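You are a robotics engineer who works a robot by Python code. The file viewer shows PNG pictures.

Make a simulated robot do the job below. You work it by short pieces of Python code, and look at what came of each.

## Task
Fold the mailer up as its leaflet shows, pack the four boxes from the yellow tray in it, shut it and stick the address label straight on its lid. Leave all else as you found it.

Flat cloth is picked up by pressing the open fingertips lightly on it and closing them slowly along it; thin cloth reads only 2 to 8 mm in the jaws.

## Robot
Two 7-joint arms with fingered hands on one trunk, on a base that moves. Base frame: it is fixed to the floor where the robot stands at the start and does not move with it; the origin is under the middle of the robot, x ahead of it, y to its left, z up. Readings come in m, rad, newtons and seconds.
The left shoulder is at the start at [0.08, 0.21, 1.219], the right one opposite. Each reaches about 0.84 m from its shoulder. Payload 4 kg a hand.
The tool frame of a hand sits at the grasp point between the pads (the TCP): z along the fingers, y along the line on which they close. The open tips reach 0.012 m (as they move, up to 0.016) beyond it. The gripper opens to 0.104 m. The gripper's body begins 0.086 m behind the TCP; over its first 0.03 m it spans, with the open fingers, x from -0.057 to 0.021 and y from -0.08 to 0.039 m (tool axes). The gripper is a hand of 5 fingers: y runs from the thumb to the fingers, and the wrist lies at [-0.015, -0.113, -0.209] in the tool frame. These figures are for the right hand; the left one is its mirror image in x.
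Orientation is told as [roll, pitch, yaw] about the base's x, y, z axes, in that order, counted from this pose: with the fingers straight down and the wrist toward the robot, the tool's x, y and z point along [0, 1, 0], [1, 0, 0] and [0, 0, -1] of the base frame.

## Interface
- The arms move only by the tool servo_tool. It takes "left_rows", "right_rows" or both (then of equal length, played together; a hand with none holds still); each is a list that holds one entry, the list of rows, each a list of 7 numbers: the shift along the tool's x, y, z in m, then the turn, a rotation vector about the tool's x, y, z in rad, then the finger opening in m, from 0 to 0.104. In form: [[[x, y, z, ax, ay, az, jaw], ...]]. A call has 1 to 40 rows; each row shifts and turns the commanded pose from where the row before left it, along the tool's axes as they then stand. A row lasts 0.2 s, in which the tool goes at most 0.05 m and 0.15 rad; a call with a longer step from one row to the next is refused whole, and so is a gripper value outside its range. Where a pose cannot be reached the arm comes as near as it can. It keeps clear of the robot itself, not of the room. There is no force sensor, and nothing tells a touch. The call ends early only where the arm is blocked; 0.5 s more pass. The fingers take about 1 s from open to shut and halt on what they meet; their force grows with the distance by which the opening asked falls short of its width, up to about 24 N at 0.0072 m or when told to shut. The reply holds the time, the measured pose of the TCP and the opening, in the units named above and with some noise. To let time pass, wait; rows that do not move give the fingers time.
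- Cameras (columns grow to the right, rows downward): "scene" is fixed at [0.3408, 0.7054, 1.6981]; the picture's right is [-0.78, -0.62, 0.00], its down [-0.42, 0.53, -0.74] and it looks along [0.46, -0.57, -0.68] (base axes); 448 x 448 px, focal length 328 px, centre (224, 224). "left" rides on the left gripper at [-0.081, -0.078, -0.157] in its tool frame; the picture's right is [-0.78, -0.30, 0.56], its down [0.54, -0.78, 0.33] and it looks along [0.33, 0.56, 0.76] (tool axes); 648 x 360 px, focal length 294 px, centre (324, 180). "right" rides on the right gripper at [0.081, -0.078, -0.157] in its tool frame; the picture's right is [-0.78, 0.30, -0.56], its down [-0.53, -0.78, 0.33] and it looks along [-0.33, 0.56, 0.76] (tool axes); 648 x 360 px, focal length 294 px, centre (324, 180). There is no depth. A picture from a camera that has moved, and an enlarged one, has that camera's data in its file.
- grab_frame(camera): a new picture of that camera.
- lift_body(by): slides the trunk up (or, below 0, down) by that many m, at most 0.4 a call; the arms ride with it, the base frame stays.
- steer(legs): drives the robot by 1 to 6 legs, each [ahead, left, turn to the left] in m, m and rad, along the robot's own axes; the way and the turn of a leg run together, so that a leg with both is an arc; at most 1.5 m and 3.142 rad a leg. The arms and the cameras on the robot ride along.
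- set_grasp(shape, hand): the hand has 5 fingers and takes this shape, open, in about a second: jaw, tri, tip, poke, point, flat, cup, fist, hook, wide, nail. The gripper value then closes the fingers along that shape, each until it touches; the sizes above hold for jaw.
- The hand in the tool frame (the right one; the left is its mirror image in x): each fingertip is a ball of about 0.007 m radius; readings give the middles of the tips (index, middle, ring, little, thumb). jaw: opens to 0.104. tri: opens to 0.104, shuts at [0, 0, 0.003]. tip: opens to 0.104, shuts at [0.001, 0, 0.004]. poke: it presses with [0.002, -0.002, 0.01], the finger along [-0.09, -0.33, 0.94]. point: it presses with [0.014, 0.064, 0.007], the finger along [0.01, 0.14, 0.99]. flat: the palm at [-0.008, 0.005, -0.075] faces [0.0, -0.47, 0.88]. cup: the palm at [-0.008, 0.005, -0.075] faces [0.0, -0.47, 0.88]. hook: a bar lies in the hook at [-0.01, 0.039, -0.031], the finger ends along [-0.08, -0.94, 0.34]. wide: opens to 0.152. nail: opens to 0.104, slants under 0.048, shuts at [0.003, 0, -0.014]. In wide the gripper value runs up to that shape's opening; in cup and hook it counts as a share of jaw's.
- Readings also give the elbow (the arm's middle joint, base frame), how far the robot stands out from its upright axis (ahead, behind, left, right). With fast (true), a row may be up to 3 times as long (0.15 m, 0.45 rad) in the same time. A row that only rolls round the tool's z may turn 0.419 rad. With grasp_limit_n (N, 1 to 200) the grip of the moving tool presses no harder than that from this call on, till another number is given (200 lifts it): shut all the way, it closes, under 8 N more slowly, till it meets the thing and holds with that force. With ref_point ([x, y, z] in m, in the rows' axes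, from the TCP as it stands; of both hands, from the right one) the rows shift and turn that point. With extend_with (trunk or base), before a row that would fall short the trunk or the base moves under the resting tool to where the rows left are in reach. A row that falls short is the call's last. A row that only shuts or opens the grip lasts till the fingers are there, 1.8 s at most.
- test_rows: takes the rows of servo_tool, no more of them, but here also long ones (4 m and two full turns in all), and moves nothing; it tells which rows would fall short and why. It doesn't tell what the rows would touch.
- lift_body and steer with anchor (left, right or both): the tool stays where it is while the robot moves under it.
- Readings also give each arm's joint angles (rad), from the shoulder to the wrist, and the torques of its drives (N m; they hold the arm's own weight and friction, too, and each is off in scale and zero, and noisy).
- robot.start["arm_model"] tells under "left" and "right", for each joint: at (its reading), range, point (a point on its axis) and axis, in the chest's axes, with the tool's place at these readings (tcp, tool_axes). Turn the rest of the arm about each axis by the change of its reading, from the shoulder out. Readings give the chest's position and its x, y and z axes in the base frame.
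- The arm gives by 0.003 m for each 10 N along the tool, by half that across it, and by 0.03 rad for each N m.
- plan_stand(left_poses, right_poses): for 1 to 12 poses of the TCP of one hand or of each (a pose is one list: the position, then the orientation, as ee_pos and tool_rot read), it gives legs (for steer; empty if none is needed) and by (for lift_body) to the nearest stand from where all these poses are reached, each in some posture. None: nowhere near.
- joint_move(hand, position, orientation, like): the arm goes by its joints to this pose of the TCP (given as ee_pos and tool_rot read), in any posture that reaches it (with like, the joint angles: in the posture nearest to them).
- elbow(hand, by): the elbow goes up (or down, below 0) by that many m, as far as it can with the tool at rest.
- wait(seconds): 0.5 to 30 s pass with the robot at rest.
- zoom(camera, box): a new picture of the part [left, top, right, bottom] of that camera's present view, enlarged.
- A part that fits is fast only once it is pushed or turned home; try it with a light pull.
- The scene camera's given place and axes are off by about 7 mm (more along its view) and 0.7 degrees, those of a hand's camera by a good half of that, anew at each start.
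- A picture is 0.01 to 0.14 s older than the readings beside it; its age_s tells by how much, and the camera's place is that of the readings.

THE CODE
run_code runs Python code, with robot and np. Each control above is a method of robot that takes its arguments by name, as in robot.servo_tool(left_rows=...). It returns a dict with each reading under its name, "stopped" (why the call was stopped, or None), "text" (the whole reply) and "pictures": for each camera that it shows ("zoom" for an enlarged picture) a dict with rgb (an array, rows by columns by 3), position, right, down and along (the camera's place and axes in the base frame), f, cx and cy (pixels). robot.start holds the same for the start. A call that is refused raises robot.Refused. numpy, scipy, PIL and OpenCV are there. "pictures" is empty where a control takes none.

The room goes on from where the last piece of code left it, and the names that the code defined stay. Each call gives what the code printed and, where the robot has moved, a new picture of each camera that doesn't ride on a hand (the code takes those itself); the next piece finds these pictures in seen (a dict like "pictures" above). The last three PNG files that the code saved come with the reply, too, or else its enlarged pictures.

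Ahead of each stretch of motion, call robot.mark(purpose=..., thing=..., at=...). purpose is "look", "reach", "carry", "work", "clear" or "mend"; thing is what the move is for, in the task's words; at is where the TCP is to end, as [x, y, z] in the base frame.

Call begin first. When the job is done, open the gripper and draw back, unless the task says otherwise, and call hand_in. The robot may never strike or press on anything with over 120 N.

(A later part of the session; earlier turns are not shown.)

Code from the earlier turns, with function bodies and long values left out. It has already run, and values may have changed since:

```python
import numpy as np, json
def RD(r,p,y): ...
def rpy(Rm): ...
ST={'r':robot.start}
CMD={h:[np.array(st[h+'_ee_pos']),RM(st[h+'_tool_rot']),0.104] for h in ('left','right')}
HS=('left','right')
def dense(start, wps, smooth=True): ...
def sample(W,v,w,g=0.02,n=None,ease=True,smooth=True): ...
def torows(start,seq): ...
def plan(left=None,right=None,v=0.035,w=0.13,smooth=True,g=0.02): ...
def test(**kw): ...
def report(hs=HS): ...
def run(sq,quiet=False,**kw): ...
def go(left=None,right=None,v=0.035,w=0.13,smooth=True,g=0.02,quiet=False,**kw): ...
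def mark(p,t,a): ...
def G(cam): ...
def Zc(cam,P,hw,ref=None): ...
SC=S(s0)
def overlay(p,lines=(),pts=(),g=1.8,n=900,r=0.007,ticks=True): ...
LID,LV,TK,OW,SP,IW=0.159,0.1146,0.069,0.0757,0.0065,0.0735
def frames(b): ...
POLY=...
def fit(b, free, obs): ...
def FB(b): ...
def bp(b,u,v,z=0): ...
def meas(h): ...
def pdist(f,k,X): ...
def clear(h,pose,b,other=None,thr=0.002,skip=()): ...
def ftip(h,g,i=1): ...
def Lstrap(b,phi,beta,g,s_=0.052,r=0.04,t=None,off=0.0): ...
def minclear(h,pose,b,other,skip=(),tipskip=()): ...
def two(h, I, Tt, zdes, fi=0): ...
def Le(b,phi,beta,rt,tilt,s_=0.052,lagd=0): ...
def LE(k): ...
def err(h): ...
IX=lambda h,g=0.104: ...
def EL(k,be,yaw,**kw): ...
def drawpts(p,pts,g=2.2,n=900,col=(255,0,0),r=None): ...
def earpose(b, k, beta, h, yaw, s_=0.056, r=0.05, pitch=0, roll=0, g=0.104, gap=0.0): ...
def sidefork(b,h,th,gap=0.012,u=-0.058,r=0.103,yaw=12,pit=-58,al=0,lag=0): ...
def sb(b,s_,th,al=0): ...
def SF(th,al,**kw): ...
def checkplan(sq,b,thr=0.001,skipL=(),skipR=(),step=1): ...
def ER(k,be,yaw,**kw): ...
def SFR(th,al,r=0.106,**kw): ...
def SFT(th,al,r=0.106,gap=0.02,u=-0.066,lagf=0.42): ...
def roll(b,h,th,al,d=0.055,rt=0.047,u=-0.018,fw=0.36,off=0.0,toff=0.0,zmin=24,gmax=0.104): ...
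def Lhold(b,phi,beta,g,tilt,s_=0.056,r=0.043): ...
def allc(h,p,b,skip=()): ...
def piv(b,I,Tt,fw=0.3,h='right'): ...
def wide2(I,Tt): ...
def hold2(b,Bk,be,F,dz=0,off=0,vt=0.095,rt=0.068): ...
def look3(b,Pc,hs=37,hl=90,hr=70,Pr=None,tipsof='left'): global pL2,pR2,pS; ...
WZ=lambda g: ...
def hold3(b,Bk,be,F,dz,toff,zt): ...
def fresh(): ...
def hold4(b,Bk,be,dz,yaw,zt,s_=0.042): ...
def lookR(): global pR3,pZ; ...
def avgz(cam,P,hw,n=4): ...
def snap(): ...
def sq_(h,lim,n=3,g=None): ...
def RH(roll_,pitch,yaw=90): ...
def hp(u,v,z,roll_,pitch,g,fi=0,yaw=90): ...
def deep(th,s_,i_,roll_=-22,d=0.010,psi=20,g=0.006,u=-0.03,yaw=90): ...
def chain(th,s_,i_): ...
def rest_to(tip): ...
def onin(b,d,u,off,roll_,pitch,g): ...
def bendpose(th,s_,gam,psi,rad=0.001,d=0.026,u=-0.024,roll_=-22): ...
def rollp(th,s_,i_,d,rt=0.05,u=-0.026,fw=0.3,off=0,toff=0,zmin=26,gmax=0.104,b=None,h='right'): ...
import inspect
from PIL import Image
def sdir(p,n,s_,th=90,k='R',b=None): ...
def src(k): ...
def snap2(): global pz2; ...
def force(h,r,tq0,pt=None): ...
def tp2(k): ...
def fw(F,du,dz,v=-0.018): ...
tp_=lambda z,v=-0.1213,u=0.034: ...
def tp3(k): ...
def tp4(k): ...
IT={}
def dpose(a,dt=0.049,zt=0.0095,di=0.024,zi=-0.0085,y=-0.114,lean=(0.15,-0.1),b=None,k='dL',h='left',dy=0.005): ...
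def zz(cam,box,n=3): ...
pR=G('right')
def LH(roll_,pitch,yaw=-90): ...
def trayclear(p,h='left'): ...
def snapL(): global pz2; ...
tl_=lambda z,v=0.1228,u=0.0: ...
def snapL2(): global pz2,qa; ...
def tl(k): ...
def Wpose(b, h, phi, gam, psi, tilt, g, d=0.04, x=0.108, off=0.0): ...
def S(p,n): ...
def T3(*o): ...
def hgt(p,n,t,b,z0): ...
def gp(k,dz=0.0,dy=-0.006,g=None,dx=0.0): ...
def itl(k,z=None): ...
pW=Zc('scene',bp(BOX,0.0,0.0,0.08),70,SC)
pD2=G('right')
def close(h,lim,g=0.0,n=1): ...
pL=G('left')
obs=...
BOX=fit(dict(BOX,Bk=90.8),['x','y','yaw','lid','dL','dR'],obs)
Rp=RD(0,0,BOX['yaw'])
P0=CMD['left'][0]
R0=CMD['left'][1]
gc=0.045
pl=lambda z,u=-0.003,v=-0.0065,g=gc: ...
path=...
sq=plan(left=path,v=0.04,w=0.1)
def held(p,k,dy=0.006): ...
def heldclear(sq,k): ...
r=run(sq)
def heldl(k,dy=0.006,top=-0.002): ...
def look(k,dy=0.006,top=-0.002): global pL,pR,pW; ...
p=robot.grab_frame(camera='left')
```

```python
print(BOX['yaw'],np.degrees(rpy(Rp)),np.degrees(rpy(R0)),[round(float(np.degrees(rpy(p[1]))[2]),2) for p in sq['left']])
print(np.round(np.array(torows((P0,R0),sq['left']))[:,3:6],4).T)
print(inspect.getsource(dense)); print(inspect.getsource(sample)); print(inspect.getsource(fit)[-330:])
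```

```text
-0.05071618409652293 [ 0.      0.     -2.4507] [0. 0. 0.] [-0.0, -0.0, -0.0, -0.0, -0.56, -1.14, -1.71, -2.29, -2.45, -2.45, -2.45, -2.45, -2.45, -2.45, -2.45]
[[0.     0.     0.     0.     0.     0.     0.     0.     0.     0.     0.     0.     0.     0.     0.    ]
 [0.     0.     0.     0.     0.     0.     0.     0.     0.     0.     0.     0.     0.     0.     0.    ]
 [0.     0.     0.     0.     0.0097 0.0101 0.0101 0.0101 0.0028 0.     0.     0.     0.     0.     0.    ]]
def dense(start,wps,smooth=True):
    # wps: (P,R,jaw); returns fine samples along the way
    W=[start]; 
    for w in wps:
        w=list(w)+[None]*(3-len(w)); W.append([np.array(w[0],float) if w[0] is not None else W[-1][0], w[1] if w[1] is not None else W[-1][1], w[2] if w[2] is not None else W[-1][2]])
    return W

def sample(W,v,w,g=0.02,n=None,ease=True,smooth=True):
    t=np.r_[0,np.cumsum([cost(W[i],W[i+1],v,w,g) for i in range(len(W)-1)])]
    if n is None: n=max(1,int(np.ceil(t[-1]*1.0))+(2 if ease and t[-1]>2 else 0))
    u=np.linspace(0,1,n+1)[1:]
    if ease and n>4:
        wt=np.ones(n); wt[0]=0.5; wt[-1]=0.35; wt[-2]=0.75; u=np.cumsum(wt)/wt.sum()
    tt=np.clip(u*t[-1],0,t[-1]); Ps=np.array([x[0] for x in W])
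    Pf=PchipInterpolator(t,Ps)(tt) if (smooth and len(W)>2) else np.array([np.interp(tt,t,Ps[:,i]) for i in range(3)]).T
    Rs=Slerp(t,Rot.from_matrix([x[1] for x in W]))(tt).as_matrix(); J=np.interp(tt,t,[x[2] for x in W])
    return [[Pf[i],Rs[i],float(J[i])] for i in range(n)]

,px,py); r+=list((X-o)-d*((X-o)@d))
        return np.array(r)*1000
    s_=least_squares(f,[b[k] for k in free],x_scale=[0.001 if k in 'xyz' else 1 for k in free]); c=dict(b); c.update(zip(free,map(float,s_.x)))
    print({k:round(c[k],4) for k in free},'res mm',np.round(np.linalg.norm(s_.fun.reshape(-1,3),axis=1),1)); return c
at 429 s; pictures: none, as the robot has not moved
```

```python
import inspect
R0=np.array([[0,1,0],[1,0,0],[0,0,-1]],float)
report()
for h in HS: print(h,np.degrees(rpy(CMD[h][1])),np.degrees(ST['r'][h+'_tool_rot']))
print(np.degrees(rpy(Rp)),BOX)
print(IT)
look('BATTERY' if 'BATTERY' in IT else list(IT)[0])
```

```text
left P [0.7942 0.1123 0.9003] err mm [-2.6 -0.7 -0.7] rot err deg [ 0.   0.  -0.2] gap 0.0521 q [-0.32  0.57 -0.31  1.51 -0.2  -1.52  0.58] tq [ 1.3 11.2  0.3  6.6 -0.6  0.9 -0.1]
right P [ 0.8649 -0.0648  1.0537] err mm [ 0.4 -1.5  0.3] rot err deg [ 0.1 -0.2  0.3] gap 0.0299 q [ 0.46  1.05 -0.6   1.47  0.62 -1.66  0.41] tq [ 0.4 14.   1.8  3.  -0.   1.2 -0. ]
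left [ 0.      0.     -0.0507] [ 0.      0.     -0.2292]
right [10.      2.     -0.0151] [10.0841  1.8335  0.2865]
[ 0.      0.     -0.0507] {'x': 0.7998065318395597, 'y': 0.11946567867913019, 'yaw': -0.05071618409652293, 'z': 0.801, 'tilt': 0, 'roll': 0, 'F': 90.82094969991526, 'Bk': 90.8, 'lid': -1.8869520561799467, 'tuck': 0, 'dL': -8.273071319607293, 'dR': -0.15775188966895115, 'eFL': 84.70268296901166, 'eFR': 88, 'eBL': 85, 'eBR': 88, 'oL': 89.5, 'oR': 89.5, 'sL': 95, 'sR': 93, 'iL': 85, 'iR': 87}
{'BATTERY': {'c': array([0.9597, 0.5135, 0.826 ]), 'L': np.float64(0.1892254998531033), 'W': np.float64(0.05732578355400696), 'yaw': 2.4, 'top': 0.826, 'C': array([[0.9826, 0.61  , 0.826 ],
       [0.9919, 0.4196, 0.826 ],
       [0.9328, 0.4183, 0.826 ],
       [0.9271, 0.606 , 0.826 ]])}, 'MEMORY': {'c': array([0.8787, 0.5492, 0.823 ]), 'L': np.float64(0.10004167068256717), 'W': np.float64(0.05217771207173596), 'yaw': np.float64(-2.4232559245413228), 'top': 0.823, 'C': array([[0.9064, 0.5981, 0.823 ],
       [0.903 , 0.4978, 0.823 ],
       [0.8501, 0.5006, 0.823 ],
       [0.8551, 0.6003, 0.823 ]])}, 'STORAGE': {'c': array([0.7995, 0.4784, 0.8245]), 'L': np.float64(0.11415828753376936), 'W': np.float64(0.05550645292988153), 'yaw': np.float64(3.295114402056612), 'top': 0.8245, 'C': array([[0.8239, 0.5374, 0.8245],
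       [0.8305, 0.4235, 0.8245],
       [0.7751, 0.4192, 0.8245],
       [0.7686, 0.5333, 0.8245]])}, 'TOUCHPAD': {'c': array([0.7268, 0.5465, 0.8225]), 'L': np.float64(0.12396956339563098), 'W': np.float64(0.057054768183656054), 'yaw': np.float64(-1.8345184362351716), 'top': 0.8225, 'C': array([[0.7574, 0.6073, 0.8225],
       [0.7532, 0.484 , 0.8225],
       [0.6964, 0.4852, 0.8225],
       [0.7002, 0.6097, 0.8225]])}}
at 429 s; pictures: a.png
```

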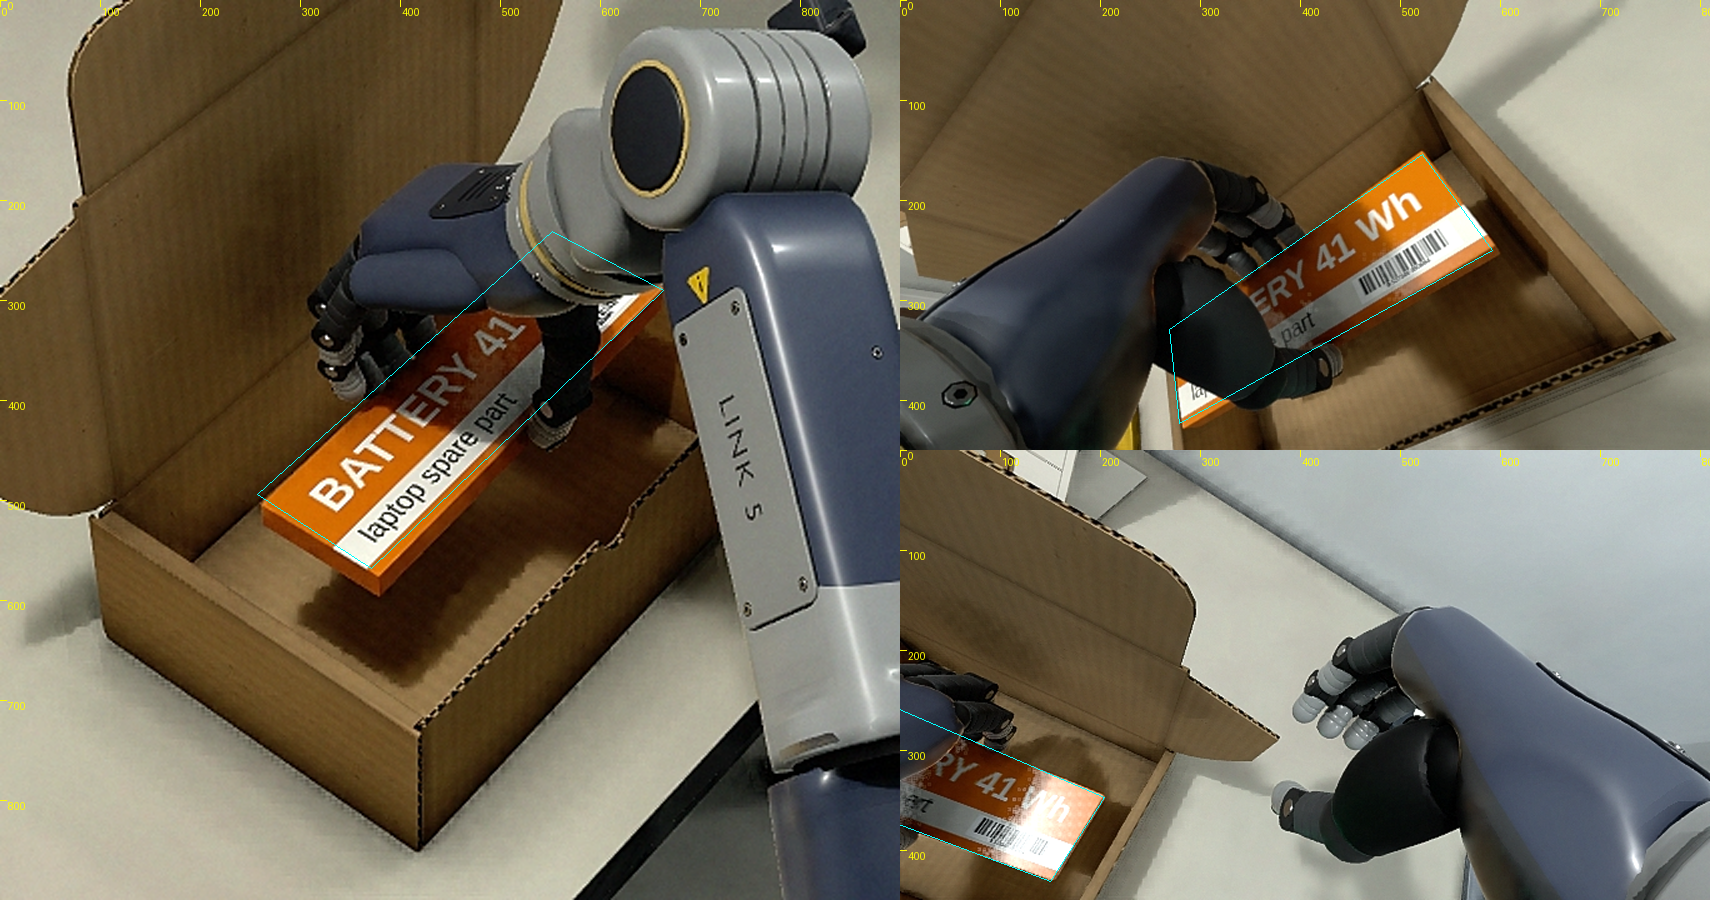

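```python
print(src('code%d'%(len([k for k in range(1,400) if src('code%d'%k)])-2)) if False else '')
print(gc, pl(0.0125))
sq=plan(left=[pl(0.03),pl(0.0125)],v=0.025)
checkplan(sq,BOX,thr=0.004); print(heldclear(sq,'BATTERY'))
for g in (0.052,0.068): print(g,clear('left',pl(0.0125,g=g),BOX,thr=0.01))
```

```text
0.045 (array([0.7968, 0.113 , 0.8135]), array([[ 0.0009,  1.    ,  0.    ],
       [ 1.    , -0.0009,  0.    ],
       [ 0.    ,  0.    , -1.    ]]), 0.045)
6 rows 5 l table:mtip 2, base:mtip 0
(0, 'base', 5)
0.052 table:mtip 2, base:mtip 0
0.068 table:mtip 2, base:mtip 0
at 429 s; pictures: none, as the robot has not moved
```

```python
mark('carry','battery box',pl(0.0125)[0])
r=run(sq)
look('BATTERY')
```

```text
left P [0.7943 0.1123 0.8162] err mm [-2.5 -0.7  2.7] rot err deg [-0.2 -0.1 -0.2] gap 0.0522 q [-0.32  0.45 -0.32  1.37 -0.24 -1.27  0.65] tq [ 1.4  8.2 -0.2  5.3 -0.3  0.3 -0.2]
at 430 s; pictures: scene, a.png
```

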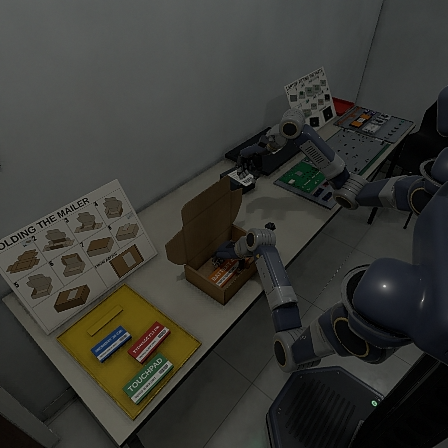

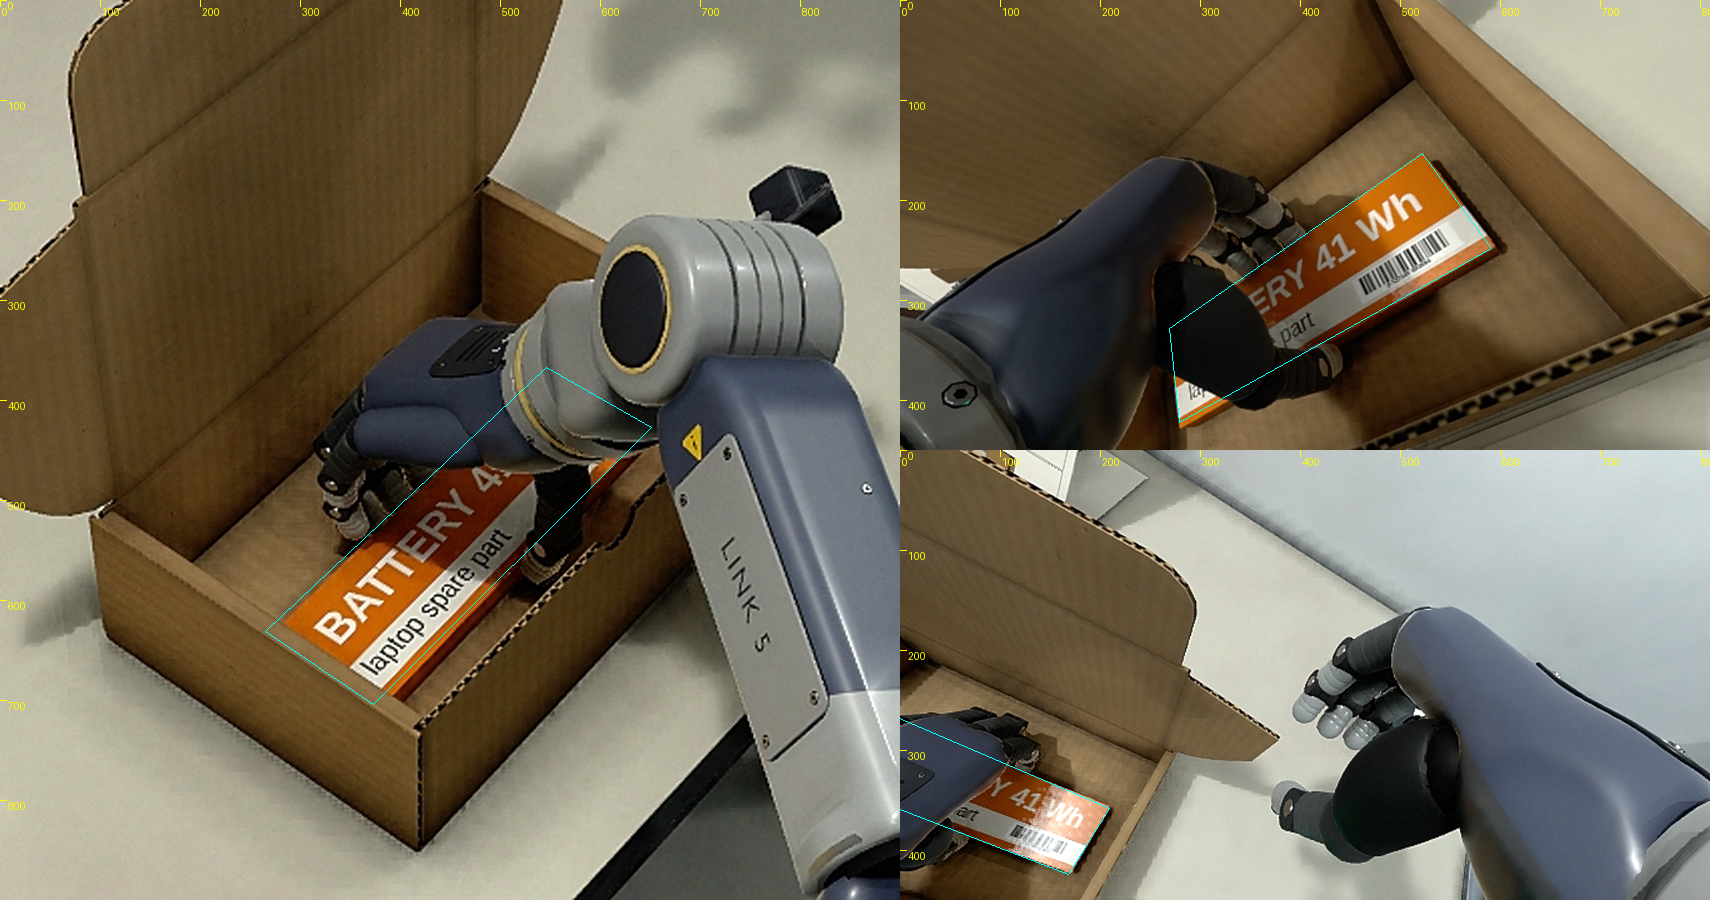

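```python
P1,R1,g1=gp('TOUCHPAD',0.035,dy=0.008)
print(P1,g1)
path=[pl(0.0155,g=0.066),pl(0.03,g=0.07),pl(0.105,g=0.07),(np.array([0.785,0.20,0.928]),RD(0,0,-0.5),0.07),(np.array([0.755,0.42,0.915]),RD(0,0,-1.4),0.07),(P1,R1,g1)]
sqa=plan(left=[pl(0.015,g=0.066)],v=0.02,g=0.011)
print(len(sqa['left']))
sv=[x.copy() if hasattr(x,'copy') else x for x in CMD['left']]
CMD['left']=list(pl(0.015,g=0.066)); sqb=plan(left=path[1:],v=0.045); CMD['left']=sv
sq={'left':sqa['left']+sqb['left']}
checkplan(sq,BOX,thr=0.006); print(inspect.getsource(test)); test(sq)
```

```text
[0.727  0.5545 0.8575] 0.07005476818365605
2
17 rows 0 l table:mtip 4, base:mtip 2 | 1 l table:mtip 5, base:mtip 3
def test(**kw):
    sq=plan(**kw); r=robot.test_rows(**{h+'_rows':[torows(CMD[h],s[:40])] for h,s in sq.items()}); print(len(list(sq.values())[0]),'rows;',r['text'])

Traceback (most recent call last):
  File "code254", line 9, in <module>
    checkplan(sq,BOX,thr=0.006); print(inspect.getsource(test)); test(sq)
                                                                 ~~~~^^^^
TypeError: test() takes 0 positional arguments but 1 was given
at 430 s; pictures: none, as the robot has not moved
```

```python
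print(robot.test_rows(left_rows=[torows(CMD['left'],sq['left'])])['text'][:300])
mark('clear','battery box',pl(0.015)[0]); run(sqa,quiet=True)
mark('reach','touchpad box',P1); r=run(sqb)
def lookt(k):
    global pL,pW
    pL=G('left'); pW=Zc('scene',IT[k]['c'],45,SC); L=sum([itl(q) for q in IT if q not in DONE],[])
    tp=[np.array(t) for t in ST['r']['left_fingertips']] if not isinstance(ST['r']['left_fingertips'],dict) else list(ST['r']['left_fingertips'].values())
    Image.fromarray(np.hstack([overlay(pW,L,[],n=700,g=2.0),overlay(pL,L,[],n=1244,g=1.3)])).save('a.png')
DONE=['BATTERY']
lookt('TOUCHPAD')
```

```text
every row is in reach
left fingertips at the last pose, as now bent (base frame): [[0.761, 0.547, 0.854], [0.761, 0.564, 0.854], [0.762, 0.581, 0.858], [0.759, 0.596, 0.87], [0.693, 0.556, 0.855]]
left P [0.7263 0.5547 0.8589] err mm [-0.7  0.2  1.4] rot err deg [-0.   0.2 -0.2] gap 0.0702 q [ 0.62  0.39  0.14  1.59  0.39 -1.5  -0.72] tq [ 1.   9.2 -0.7  6.4  0.3  0.6  0. ]
Traceback (most recent call last):
  File "code255", line 10, in <module>
    lookt('TOUCHPAD')
    ~~~~~^^^^^^^^^^^^
  File "code255", line 8, in lookt
    Image.fromarray(np.hstack([overlay(pW,L,[],n=700,g=2.0),overlay(pL,L,[],n=1244,g=1.3)])).save('a.png')
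                    ~~~~~~~~~^^^^^^^^^^^^^^^^^^^^^^^^^^^^^^^^^^^^^^^^^^^^^^^^^^^^^^^^^^^^^^
ValueError: all the input array dimensions except for the concatenation axis must match exactly, but along dimension 0, the array at index 0 has size 700 and the array at index 1 has size 691
at 435 s; pictures: scene, 1282_zoom.png
```

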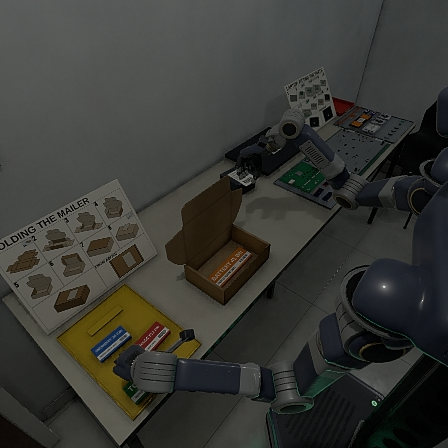

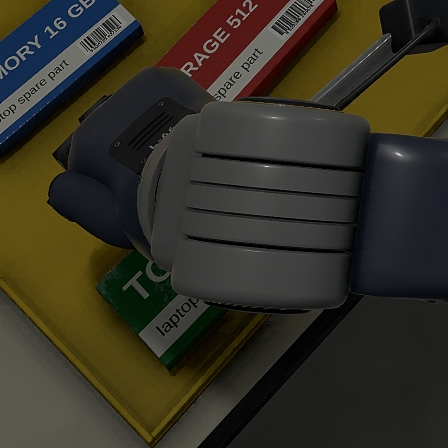

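```python
def lookt(k):
    global pL,pW
    pL=G('left'); pW=Zc('scene',IT[k]['c'],45,SC); L=sum([itl(q) for q in IT if q not in DONE],[])
    Image.fromarray(np.hstack([overlay(pW,L,[],n=720,g=2.0),overlay(pL,L,[],n=1296,g=1.3)])).save('a.png')
lookt('TOUCHPAD'); print(ST['r']['left_fingertips'])
```

```text
[[-0.0064, 0.0418, 0.0039], [0.0109, 0.0425, 0.0044], [0.0275, 0.0428, 0.0015], [0.043, 0.0447, -0.0131], [-0.0002, -0.0433, 0.0025]]
at 435 s; pictures: none, as the robot has not moved
```

```python
import os; print(os.getcwd(), os.path.getmtime('a.png'))
Image.open('a.png').save('b.png')
```

```text
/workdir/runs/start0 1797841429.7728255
at 435 s; pictures: none, as the robot has not moved
```

View /workdir/runs/start0/a.png

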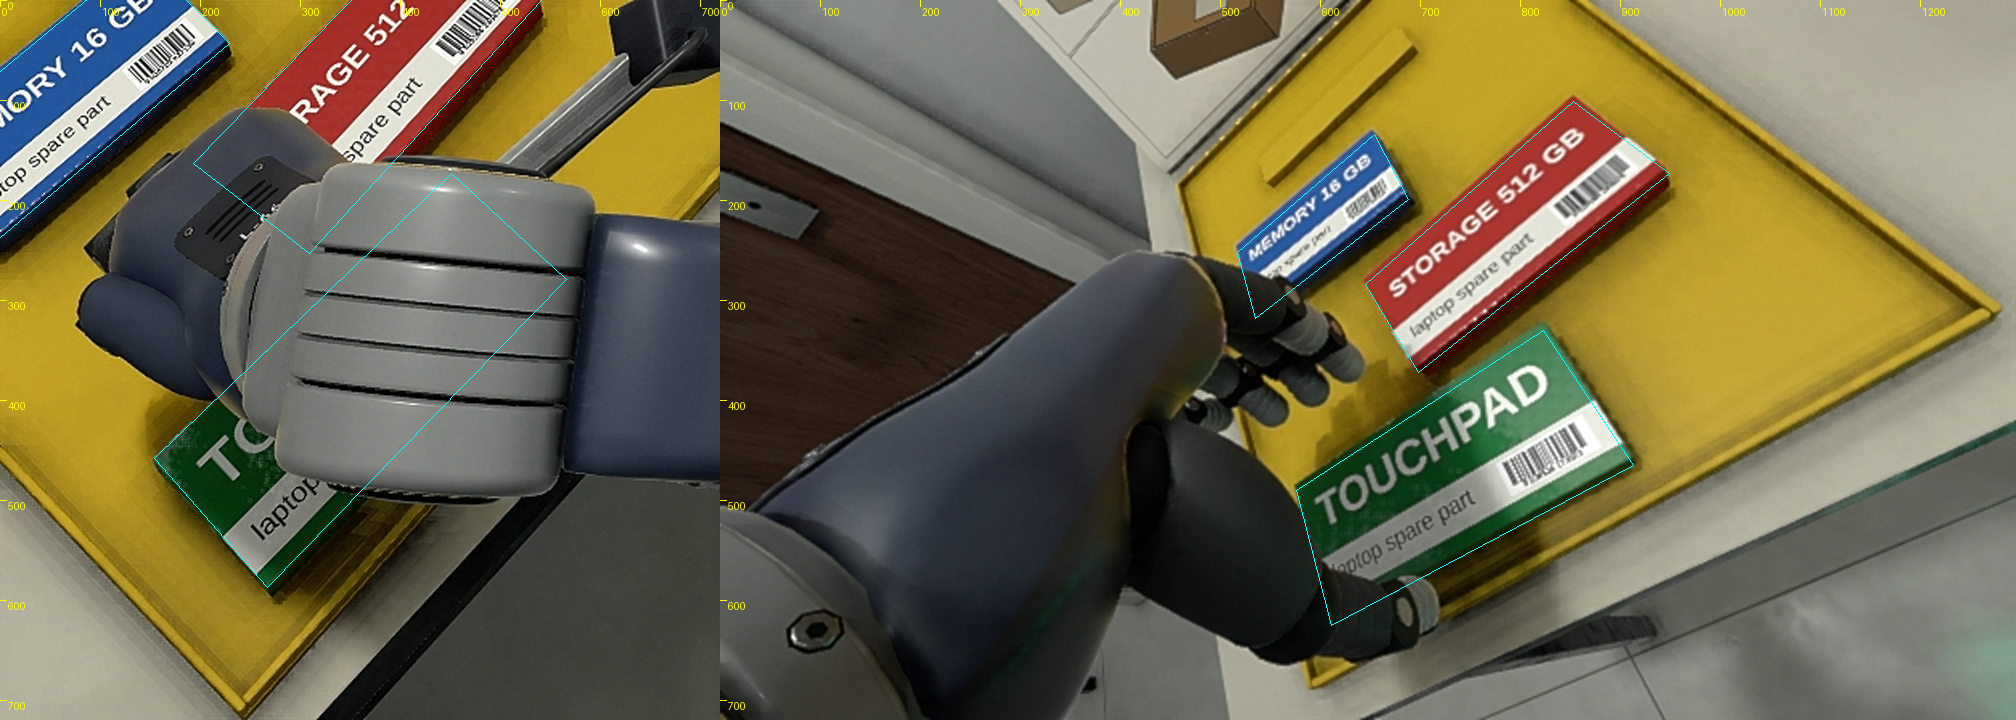

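```python
def lookt(k):
    global pL,pW
    pL=G('left'); pW=Zc('scene',IT[k]['c'],45,SC); L=sum([itl(q) for q in IT if q not in DONE],[])
    Image.fromarray(np.hstack([overlay(pW,L,[],n=630,g=2.0),overlay(pL,L,[],n=1134,g=1.3)])).save('a.png')
Pg=gp('TOUCHPAD',-0.0005,dy=0.008,dx=0.0015)
mark('reach','touchpad box',Pg[0]); go(left=[Pg],v=0.02)
close('left',10,0.045); lookt('TOUCHPAD')
```

```text
left P [0.7283 0.5538 0.8214] err mm [-0.2 -0.7 -0.6] rot err deg [-0.1  0.3 -0.3] gap 0.0702 q [ 0.61  0.34  0.14  1.52  0.4  -1.39 -0.77] tq [ 1.3  8.6 -0.3  6.5  0.5  0.6 -0.1]
gap 0.0525 [[-0.0058, 0.0344, 0.0035], [0.0109, 0.0349, 0.0039], [0.0274, 0.0331, -0.0005], [0.0428, 0.0296, -0.0115], [0.0005, -0.034, 0.0023]] [-0.0002 -0.001  -0.0001]
at 437 s; pictures: scene, a.png
```

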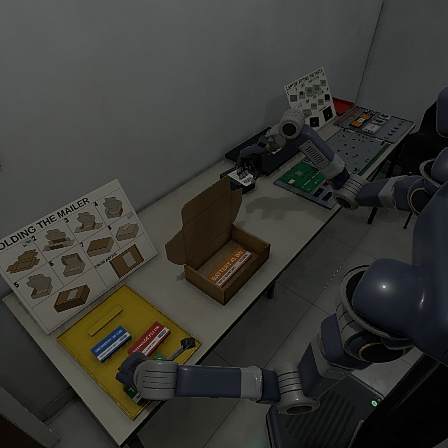

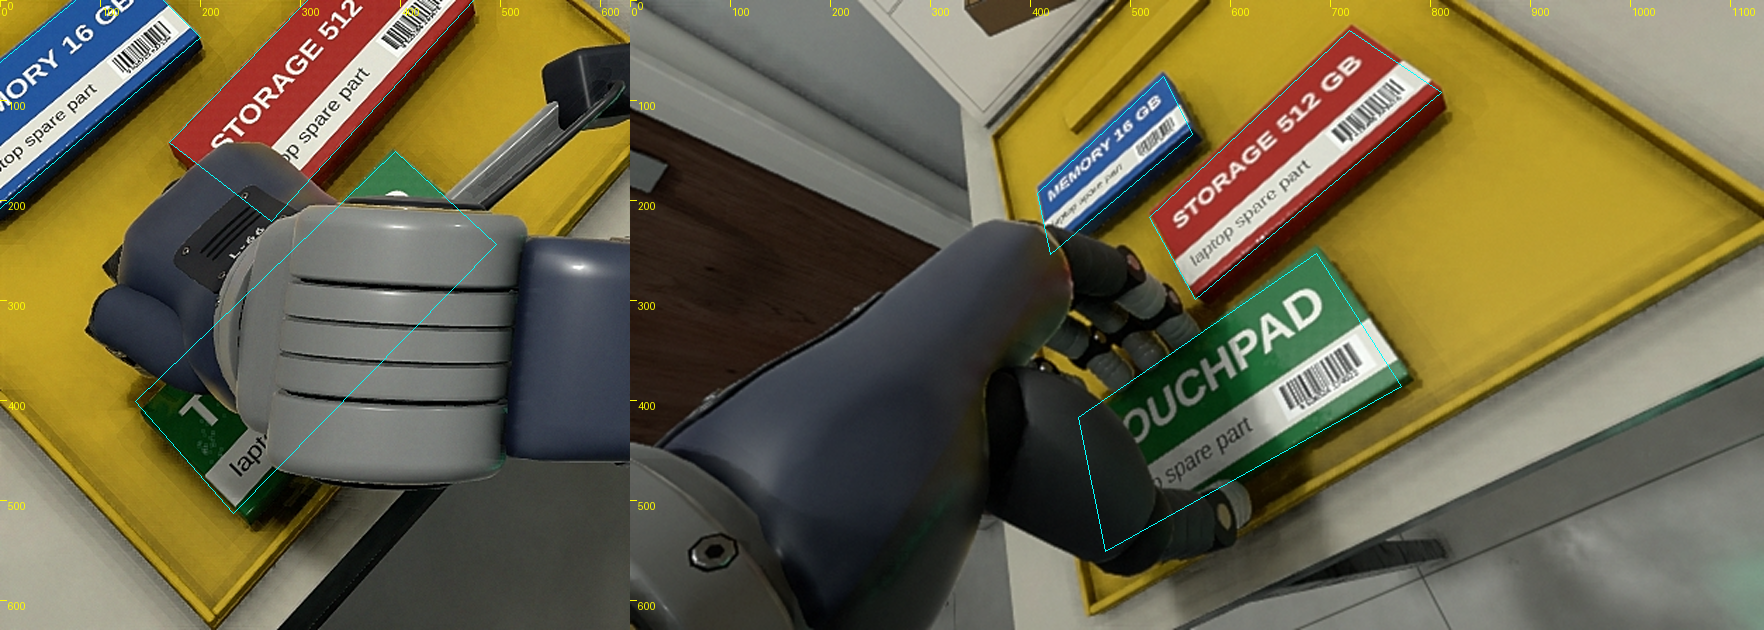

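```python
def carry(k,dy,zend):
    P,Rm,g=CMD['left']; y=np.degrees(rpy(Rm))[2]
    Pe=pl(zend,v=-0.0005+dy)
    return [(P+[0,0,0.03],Rm,g),(np.array([0.5*(P[0]+0.785),0.42 if P[1]>0.5 else 0.39,0.915]),RD(0,0,0.7*y),g),(np.array([0.79,0.22,0.928]),RD(0,0,0.2*y),g),pl(0.112,v=0.004+dy),pl(0.085,v=-0.0005+dy),Pe]
sq=plan(left=carry('TOUCHPAD',0.008,0.04),v=0.04)
checkplan(sq,BOX,thr=0.008)
def heldclear(sq,k,dy):
    f=frames(BOX); return min((round(float(pdist(f,q,held(p,k,-dy)).min())*1000),q,i) for i,p in enumerate(sq['left']) for q in POLY)
print(heldclear(sq,'TOUCHPAD',0.008))
mark('carry','touchpad box',pl(0.0235,v=0.0075)[0]); r=run(sq); DONE.append('TOUCHPAD')
look('TOUCHPAD',dy=-0.008,top=-0.001)
```

```text
16 rows 
(28, 'base', 15)
left P [0.7968 0.1281 0.8409] err mm [-0.   1.1 -0.1] rot err deg [-0.1  0.1 -0.3] gap 0.0522 q [-0.28  0.46 -0.31  1.44 -0.21 -1.34  0.59] tq [ 1.3 10.   0.   6.8 -0.5  0.8 -0.1]
at 442 s; pictures: scene, a.png
```

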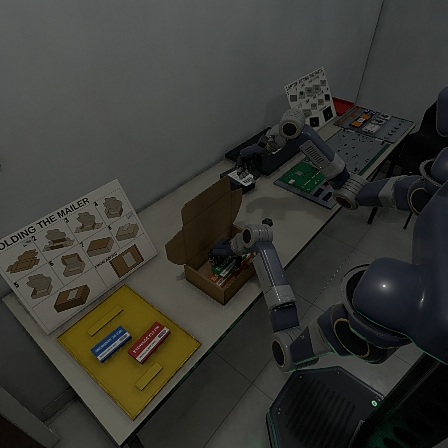

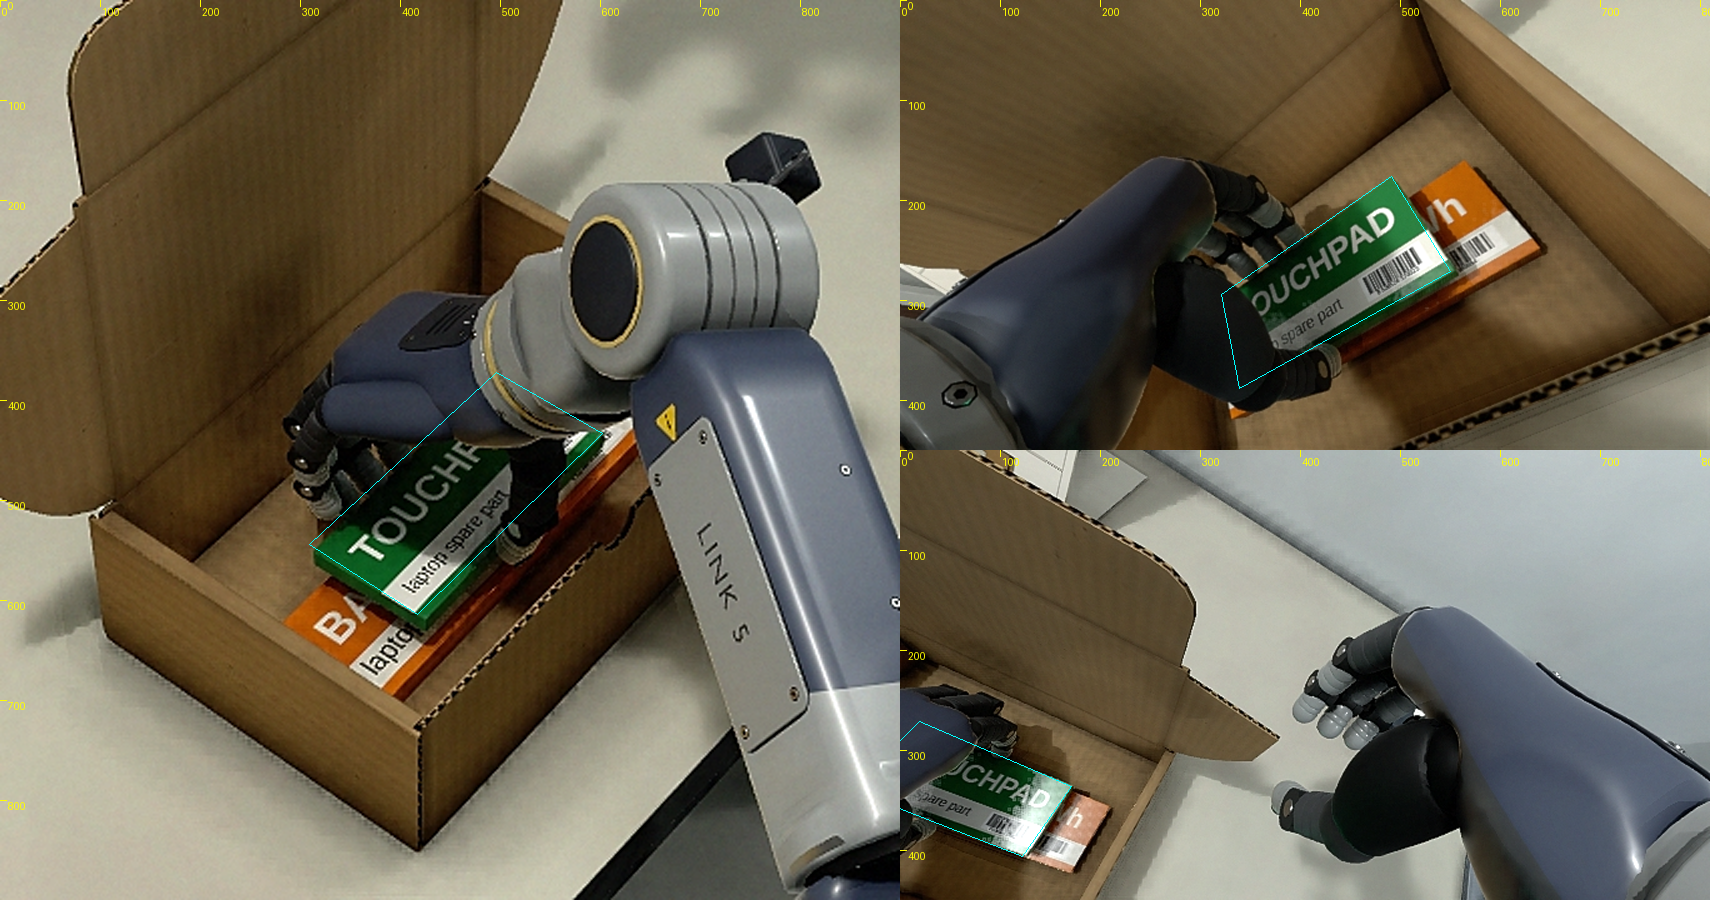

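```python
go(left=[pl(0.0235,u=-0.0055,v=0.0065)],v=0.015)
look('TOUCHPAD',dy=-0.008,top=-0.001)
```

```text
left P [0.7932 0.1253 0.8266] err mm [-1.1 -0.7  2.1] rot err deg [-0.2 -0.1 -0.4] gap 0.0521 q [-0.29  0.44 -0.32  1.42 -0.23 -1.3   0.61] tq [ 1.2  7.8 -0.2  5.1 -0.4  0.3 -0.1]
at 442 s; pictures: scene, a.png
```

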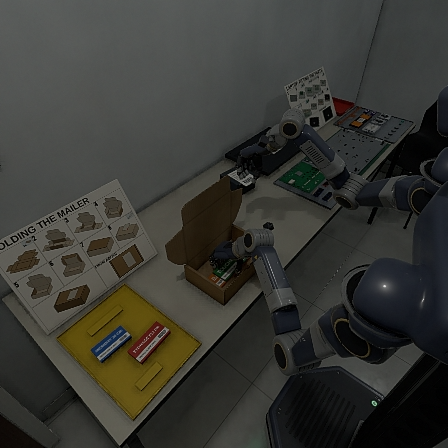

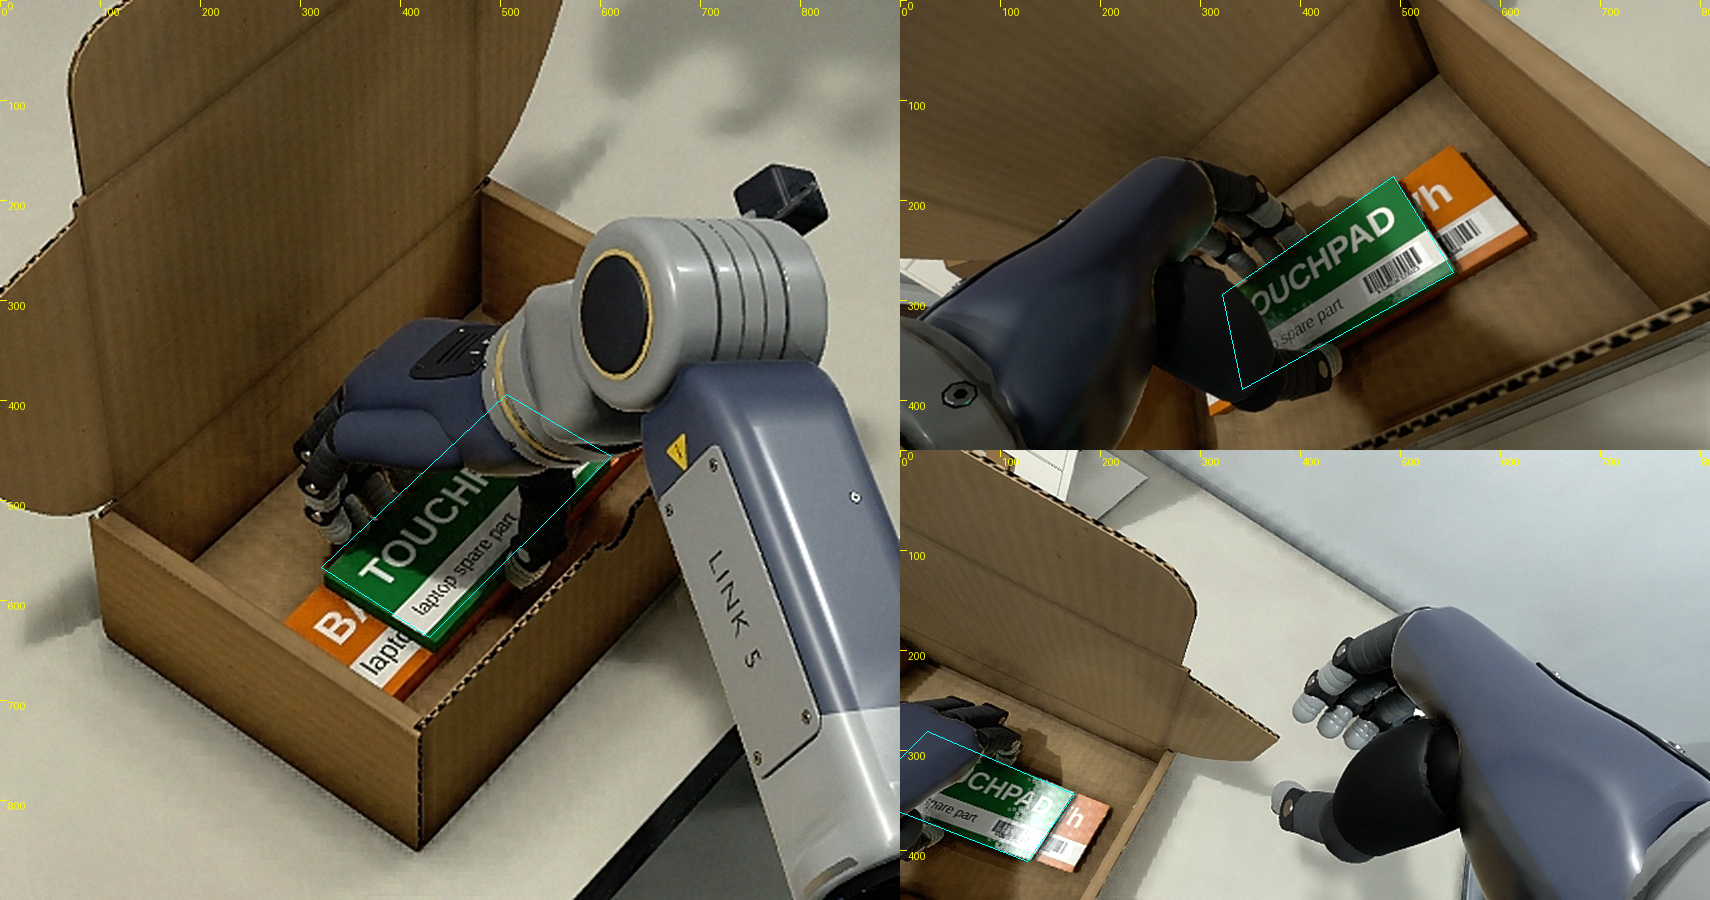

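```python
def release_to(k_prev,knext,dy,g=None,dx=0.0012):
    P,Rm,_=CMD['left']; Pm=meas('left')[0]; Pq=np.array([P[0],P[1],Pm[2]+0.0003])
    mark('clear',k_prev,Pq); go(left=[(Pq,Rm,0.066)],v=0.02,g=0.011,quiet=True)
    Pn=gp(knext,0.03,dy=dy,g=g,dx=dx); y=IT[knext]['yaw']
    path=[(Pq+[0,0,0.02],Rm,0.069),(np.array([P[0],P[1]+0.003,0.905]),Rm,0.069),(np.array([0.79,0.20,0.926]),RD(0,0,0.2*y),0.069),(np.array([0.795+0.3*(Pn[0][0]-0.795),0.385,0.912]),RD(0,0,0.7*y),Pn[2]),Pn]
    sq=plan(left=path,v=0.045); bad=checkplan(sq,BOX,thr=0.006)
    assert not bad
    mark('reach',knext.lower()+' box',Pn[0]); run(sq)
release_to('touchpad box','STORAGE',-0.016,g=0.067)
lookt('STORAGE')
```

```text
12 rows 
left P [0.7999 0.4617 0.851 ] err mm [-1.8 -0.8 -2.5] rot err deg [ 0.1  0.  -0.5] gap 0.0674 q [ 0.36  0.4   0.04  1.55  0.2  -1.33 -0.33] tq [ 0.7  9.7 -0.6  6.5  0.   0.7 -0. ]
at 446 s; pictures: scene, a.png
```

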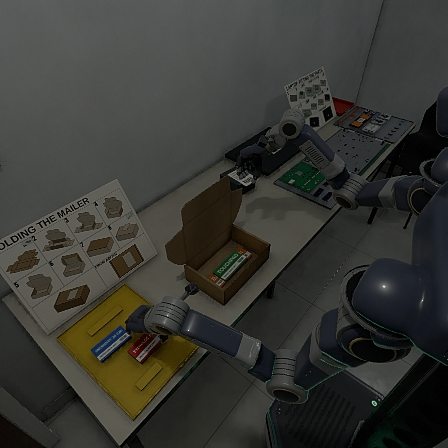

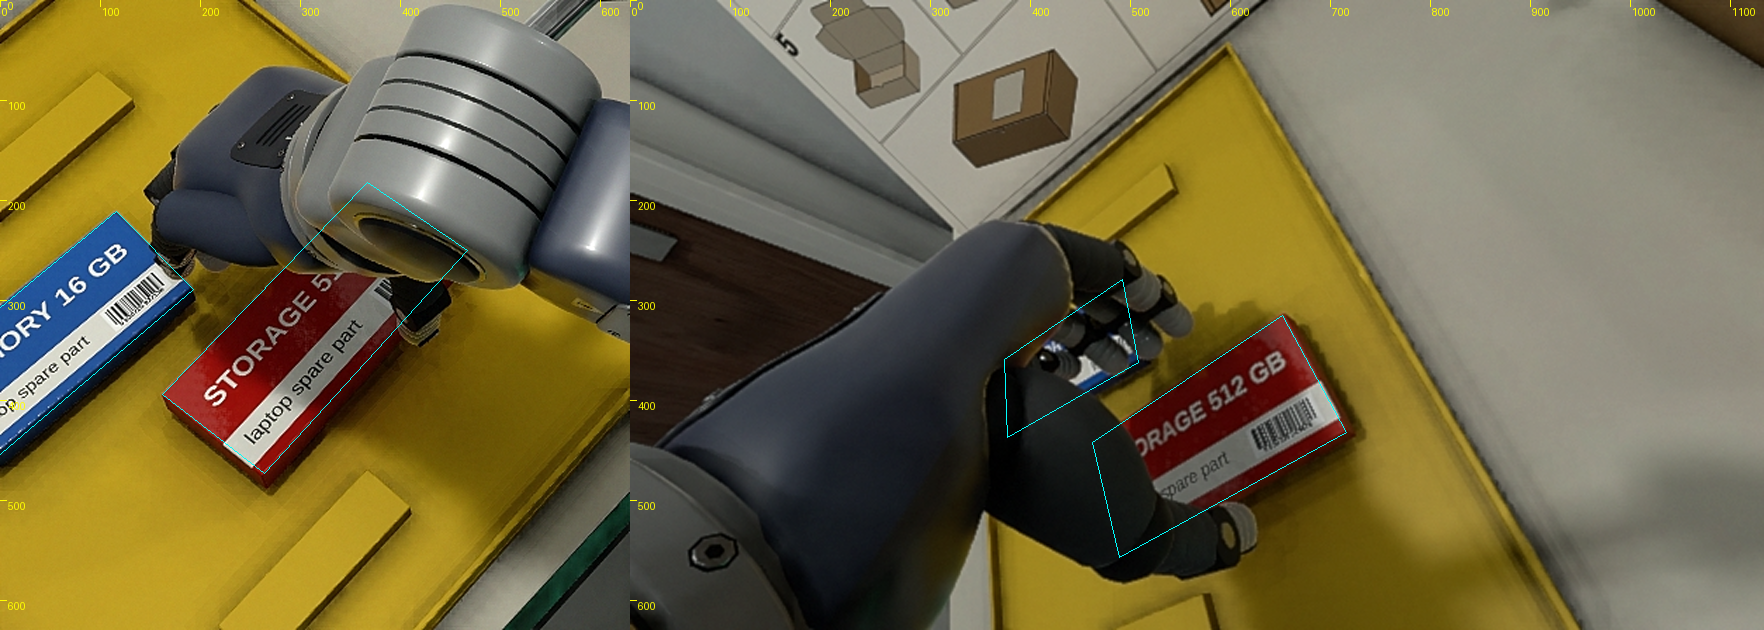

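```python
Pg=gp('STORAGE',0.0005,dy=-0.016,g=0.067,dx=0.0015)
mark('reach','storage box',Pg[0]); go(left=[Pg],v=0.02)
close('left',10,0.044); print(meas('left')[0]); lookt('STORAGE')
```

```text
left P [0.8009 0.462  0.8233] err mm [-1.1 -0.5 -0.7] rot err deg [ 0.  0. -0.] gap 0.0674 q [ 0.35  0.36  0.04  1.49  0.19 -1.24 -0.34] tq [ 1.1  8.9 -0.6  6.8  0.1  0.8 -0.1]
gap 0.0521 [[-0.0056, 0.0339, 0.0046], [0.0112, 0.0338, 0.0041], [0.0276, 0.0327, 0.0005], [0.0425, 0.0311, -0.0121], [0.0004, -0.0335, 0.0031]] [-0.0012 -0.0004 -0.0005]
[0.8008 0.4621 0.8235]
at 448 s; pictures: scene, a.png
```

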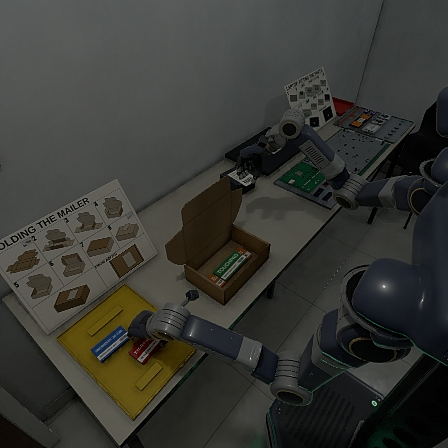

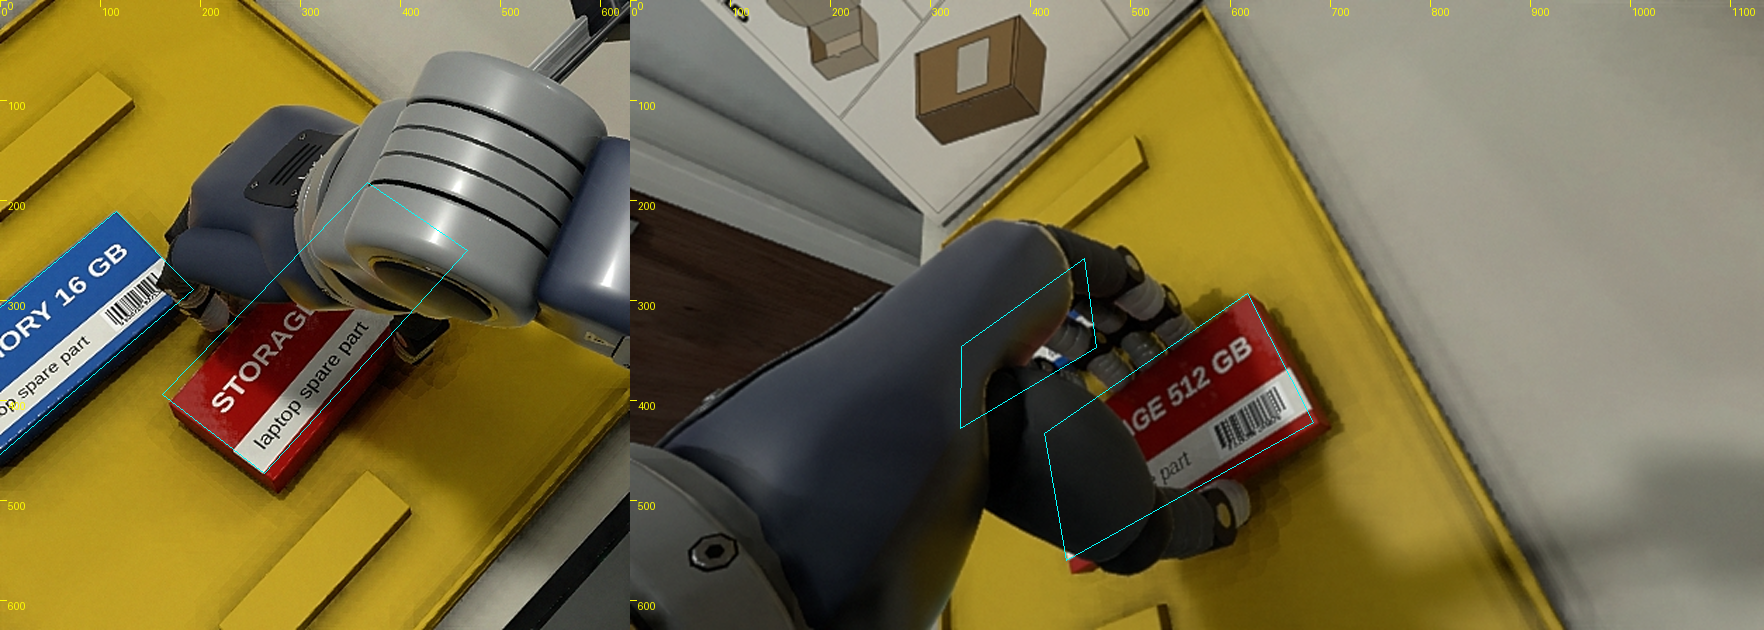

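```python
def place(k,dy,z,yaw=0.0):
    P,Rm,g=CMD['left']; y=np.degrees(rpy(Rm))[2]; Rq=RD(0,0,yaw); v=-0.0012+dy
    q=lambda z_,dv=0:(bp(BOX,-0.005,v+dv,z_),Rq,g)
    path=[(P+[0,0,0.03],Rm,g),(np.array([0.795+0.35*(P[0]-0.795),0.42 if P[1]>0.5 else 0.385,0.917]),RD(0,0,0.7*y+0.3*yaw),g),(np.array([0.79,0.22,0.928]),RD(0,0,0.2*y+0.8*yaw),g),q(0.112,0.005),q(0.085),q(z+0.012)]
    sq=plan(left=path,v=0.04); sq['left']+=[q(z+0.004),q(z)]
    bad=checkplan(sq,BOX,thr=0.008); hc=heldclear(sq,k,dy); print(hc); assert not bad and hc[0]>8
    mark('carry',k.lower()+' box',q(z)[0]); run(sq); DONE.append(k)
place('STORAGE',-0.016,0.0358,yaw=-1.5)
look('STORAGE',dy=0.016,top=-0.001)
```

```text
16 rows 
(24, 'base', 15)
left P [0.7934 0.1013 0.8374] err mm [-1.4 -1.   0.6] rot err deg [-0.1  0.2  0. ] gap 0.0498 q [-0.33  0.49 -0.33  1.38 -0.22 -1.33  0.64] tq [ 0.7  9.6 -0.1  5.1 -0.4  0.6 -0. ]
at 452 s; pictures: scene, a.png
```

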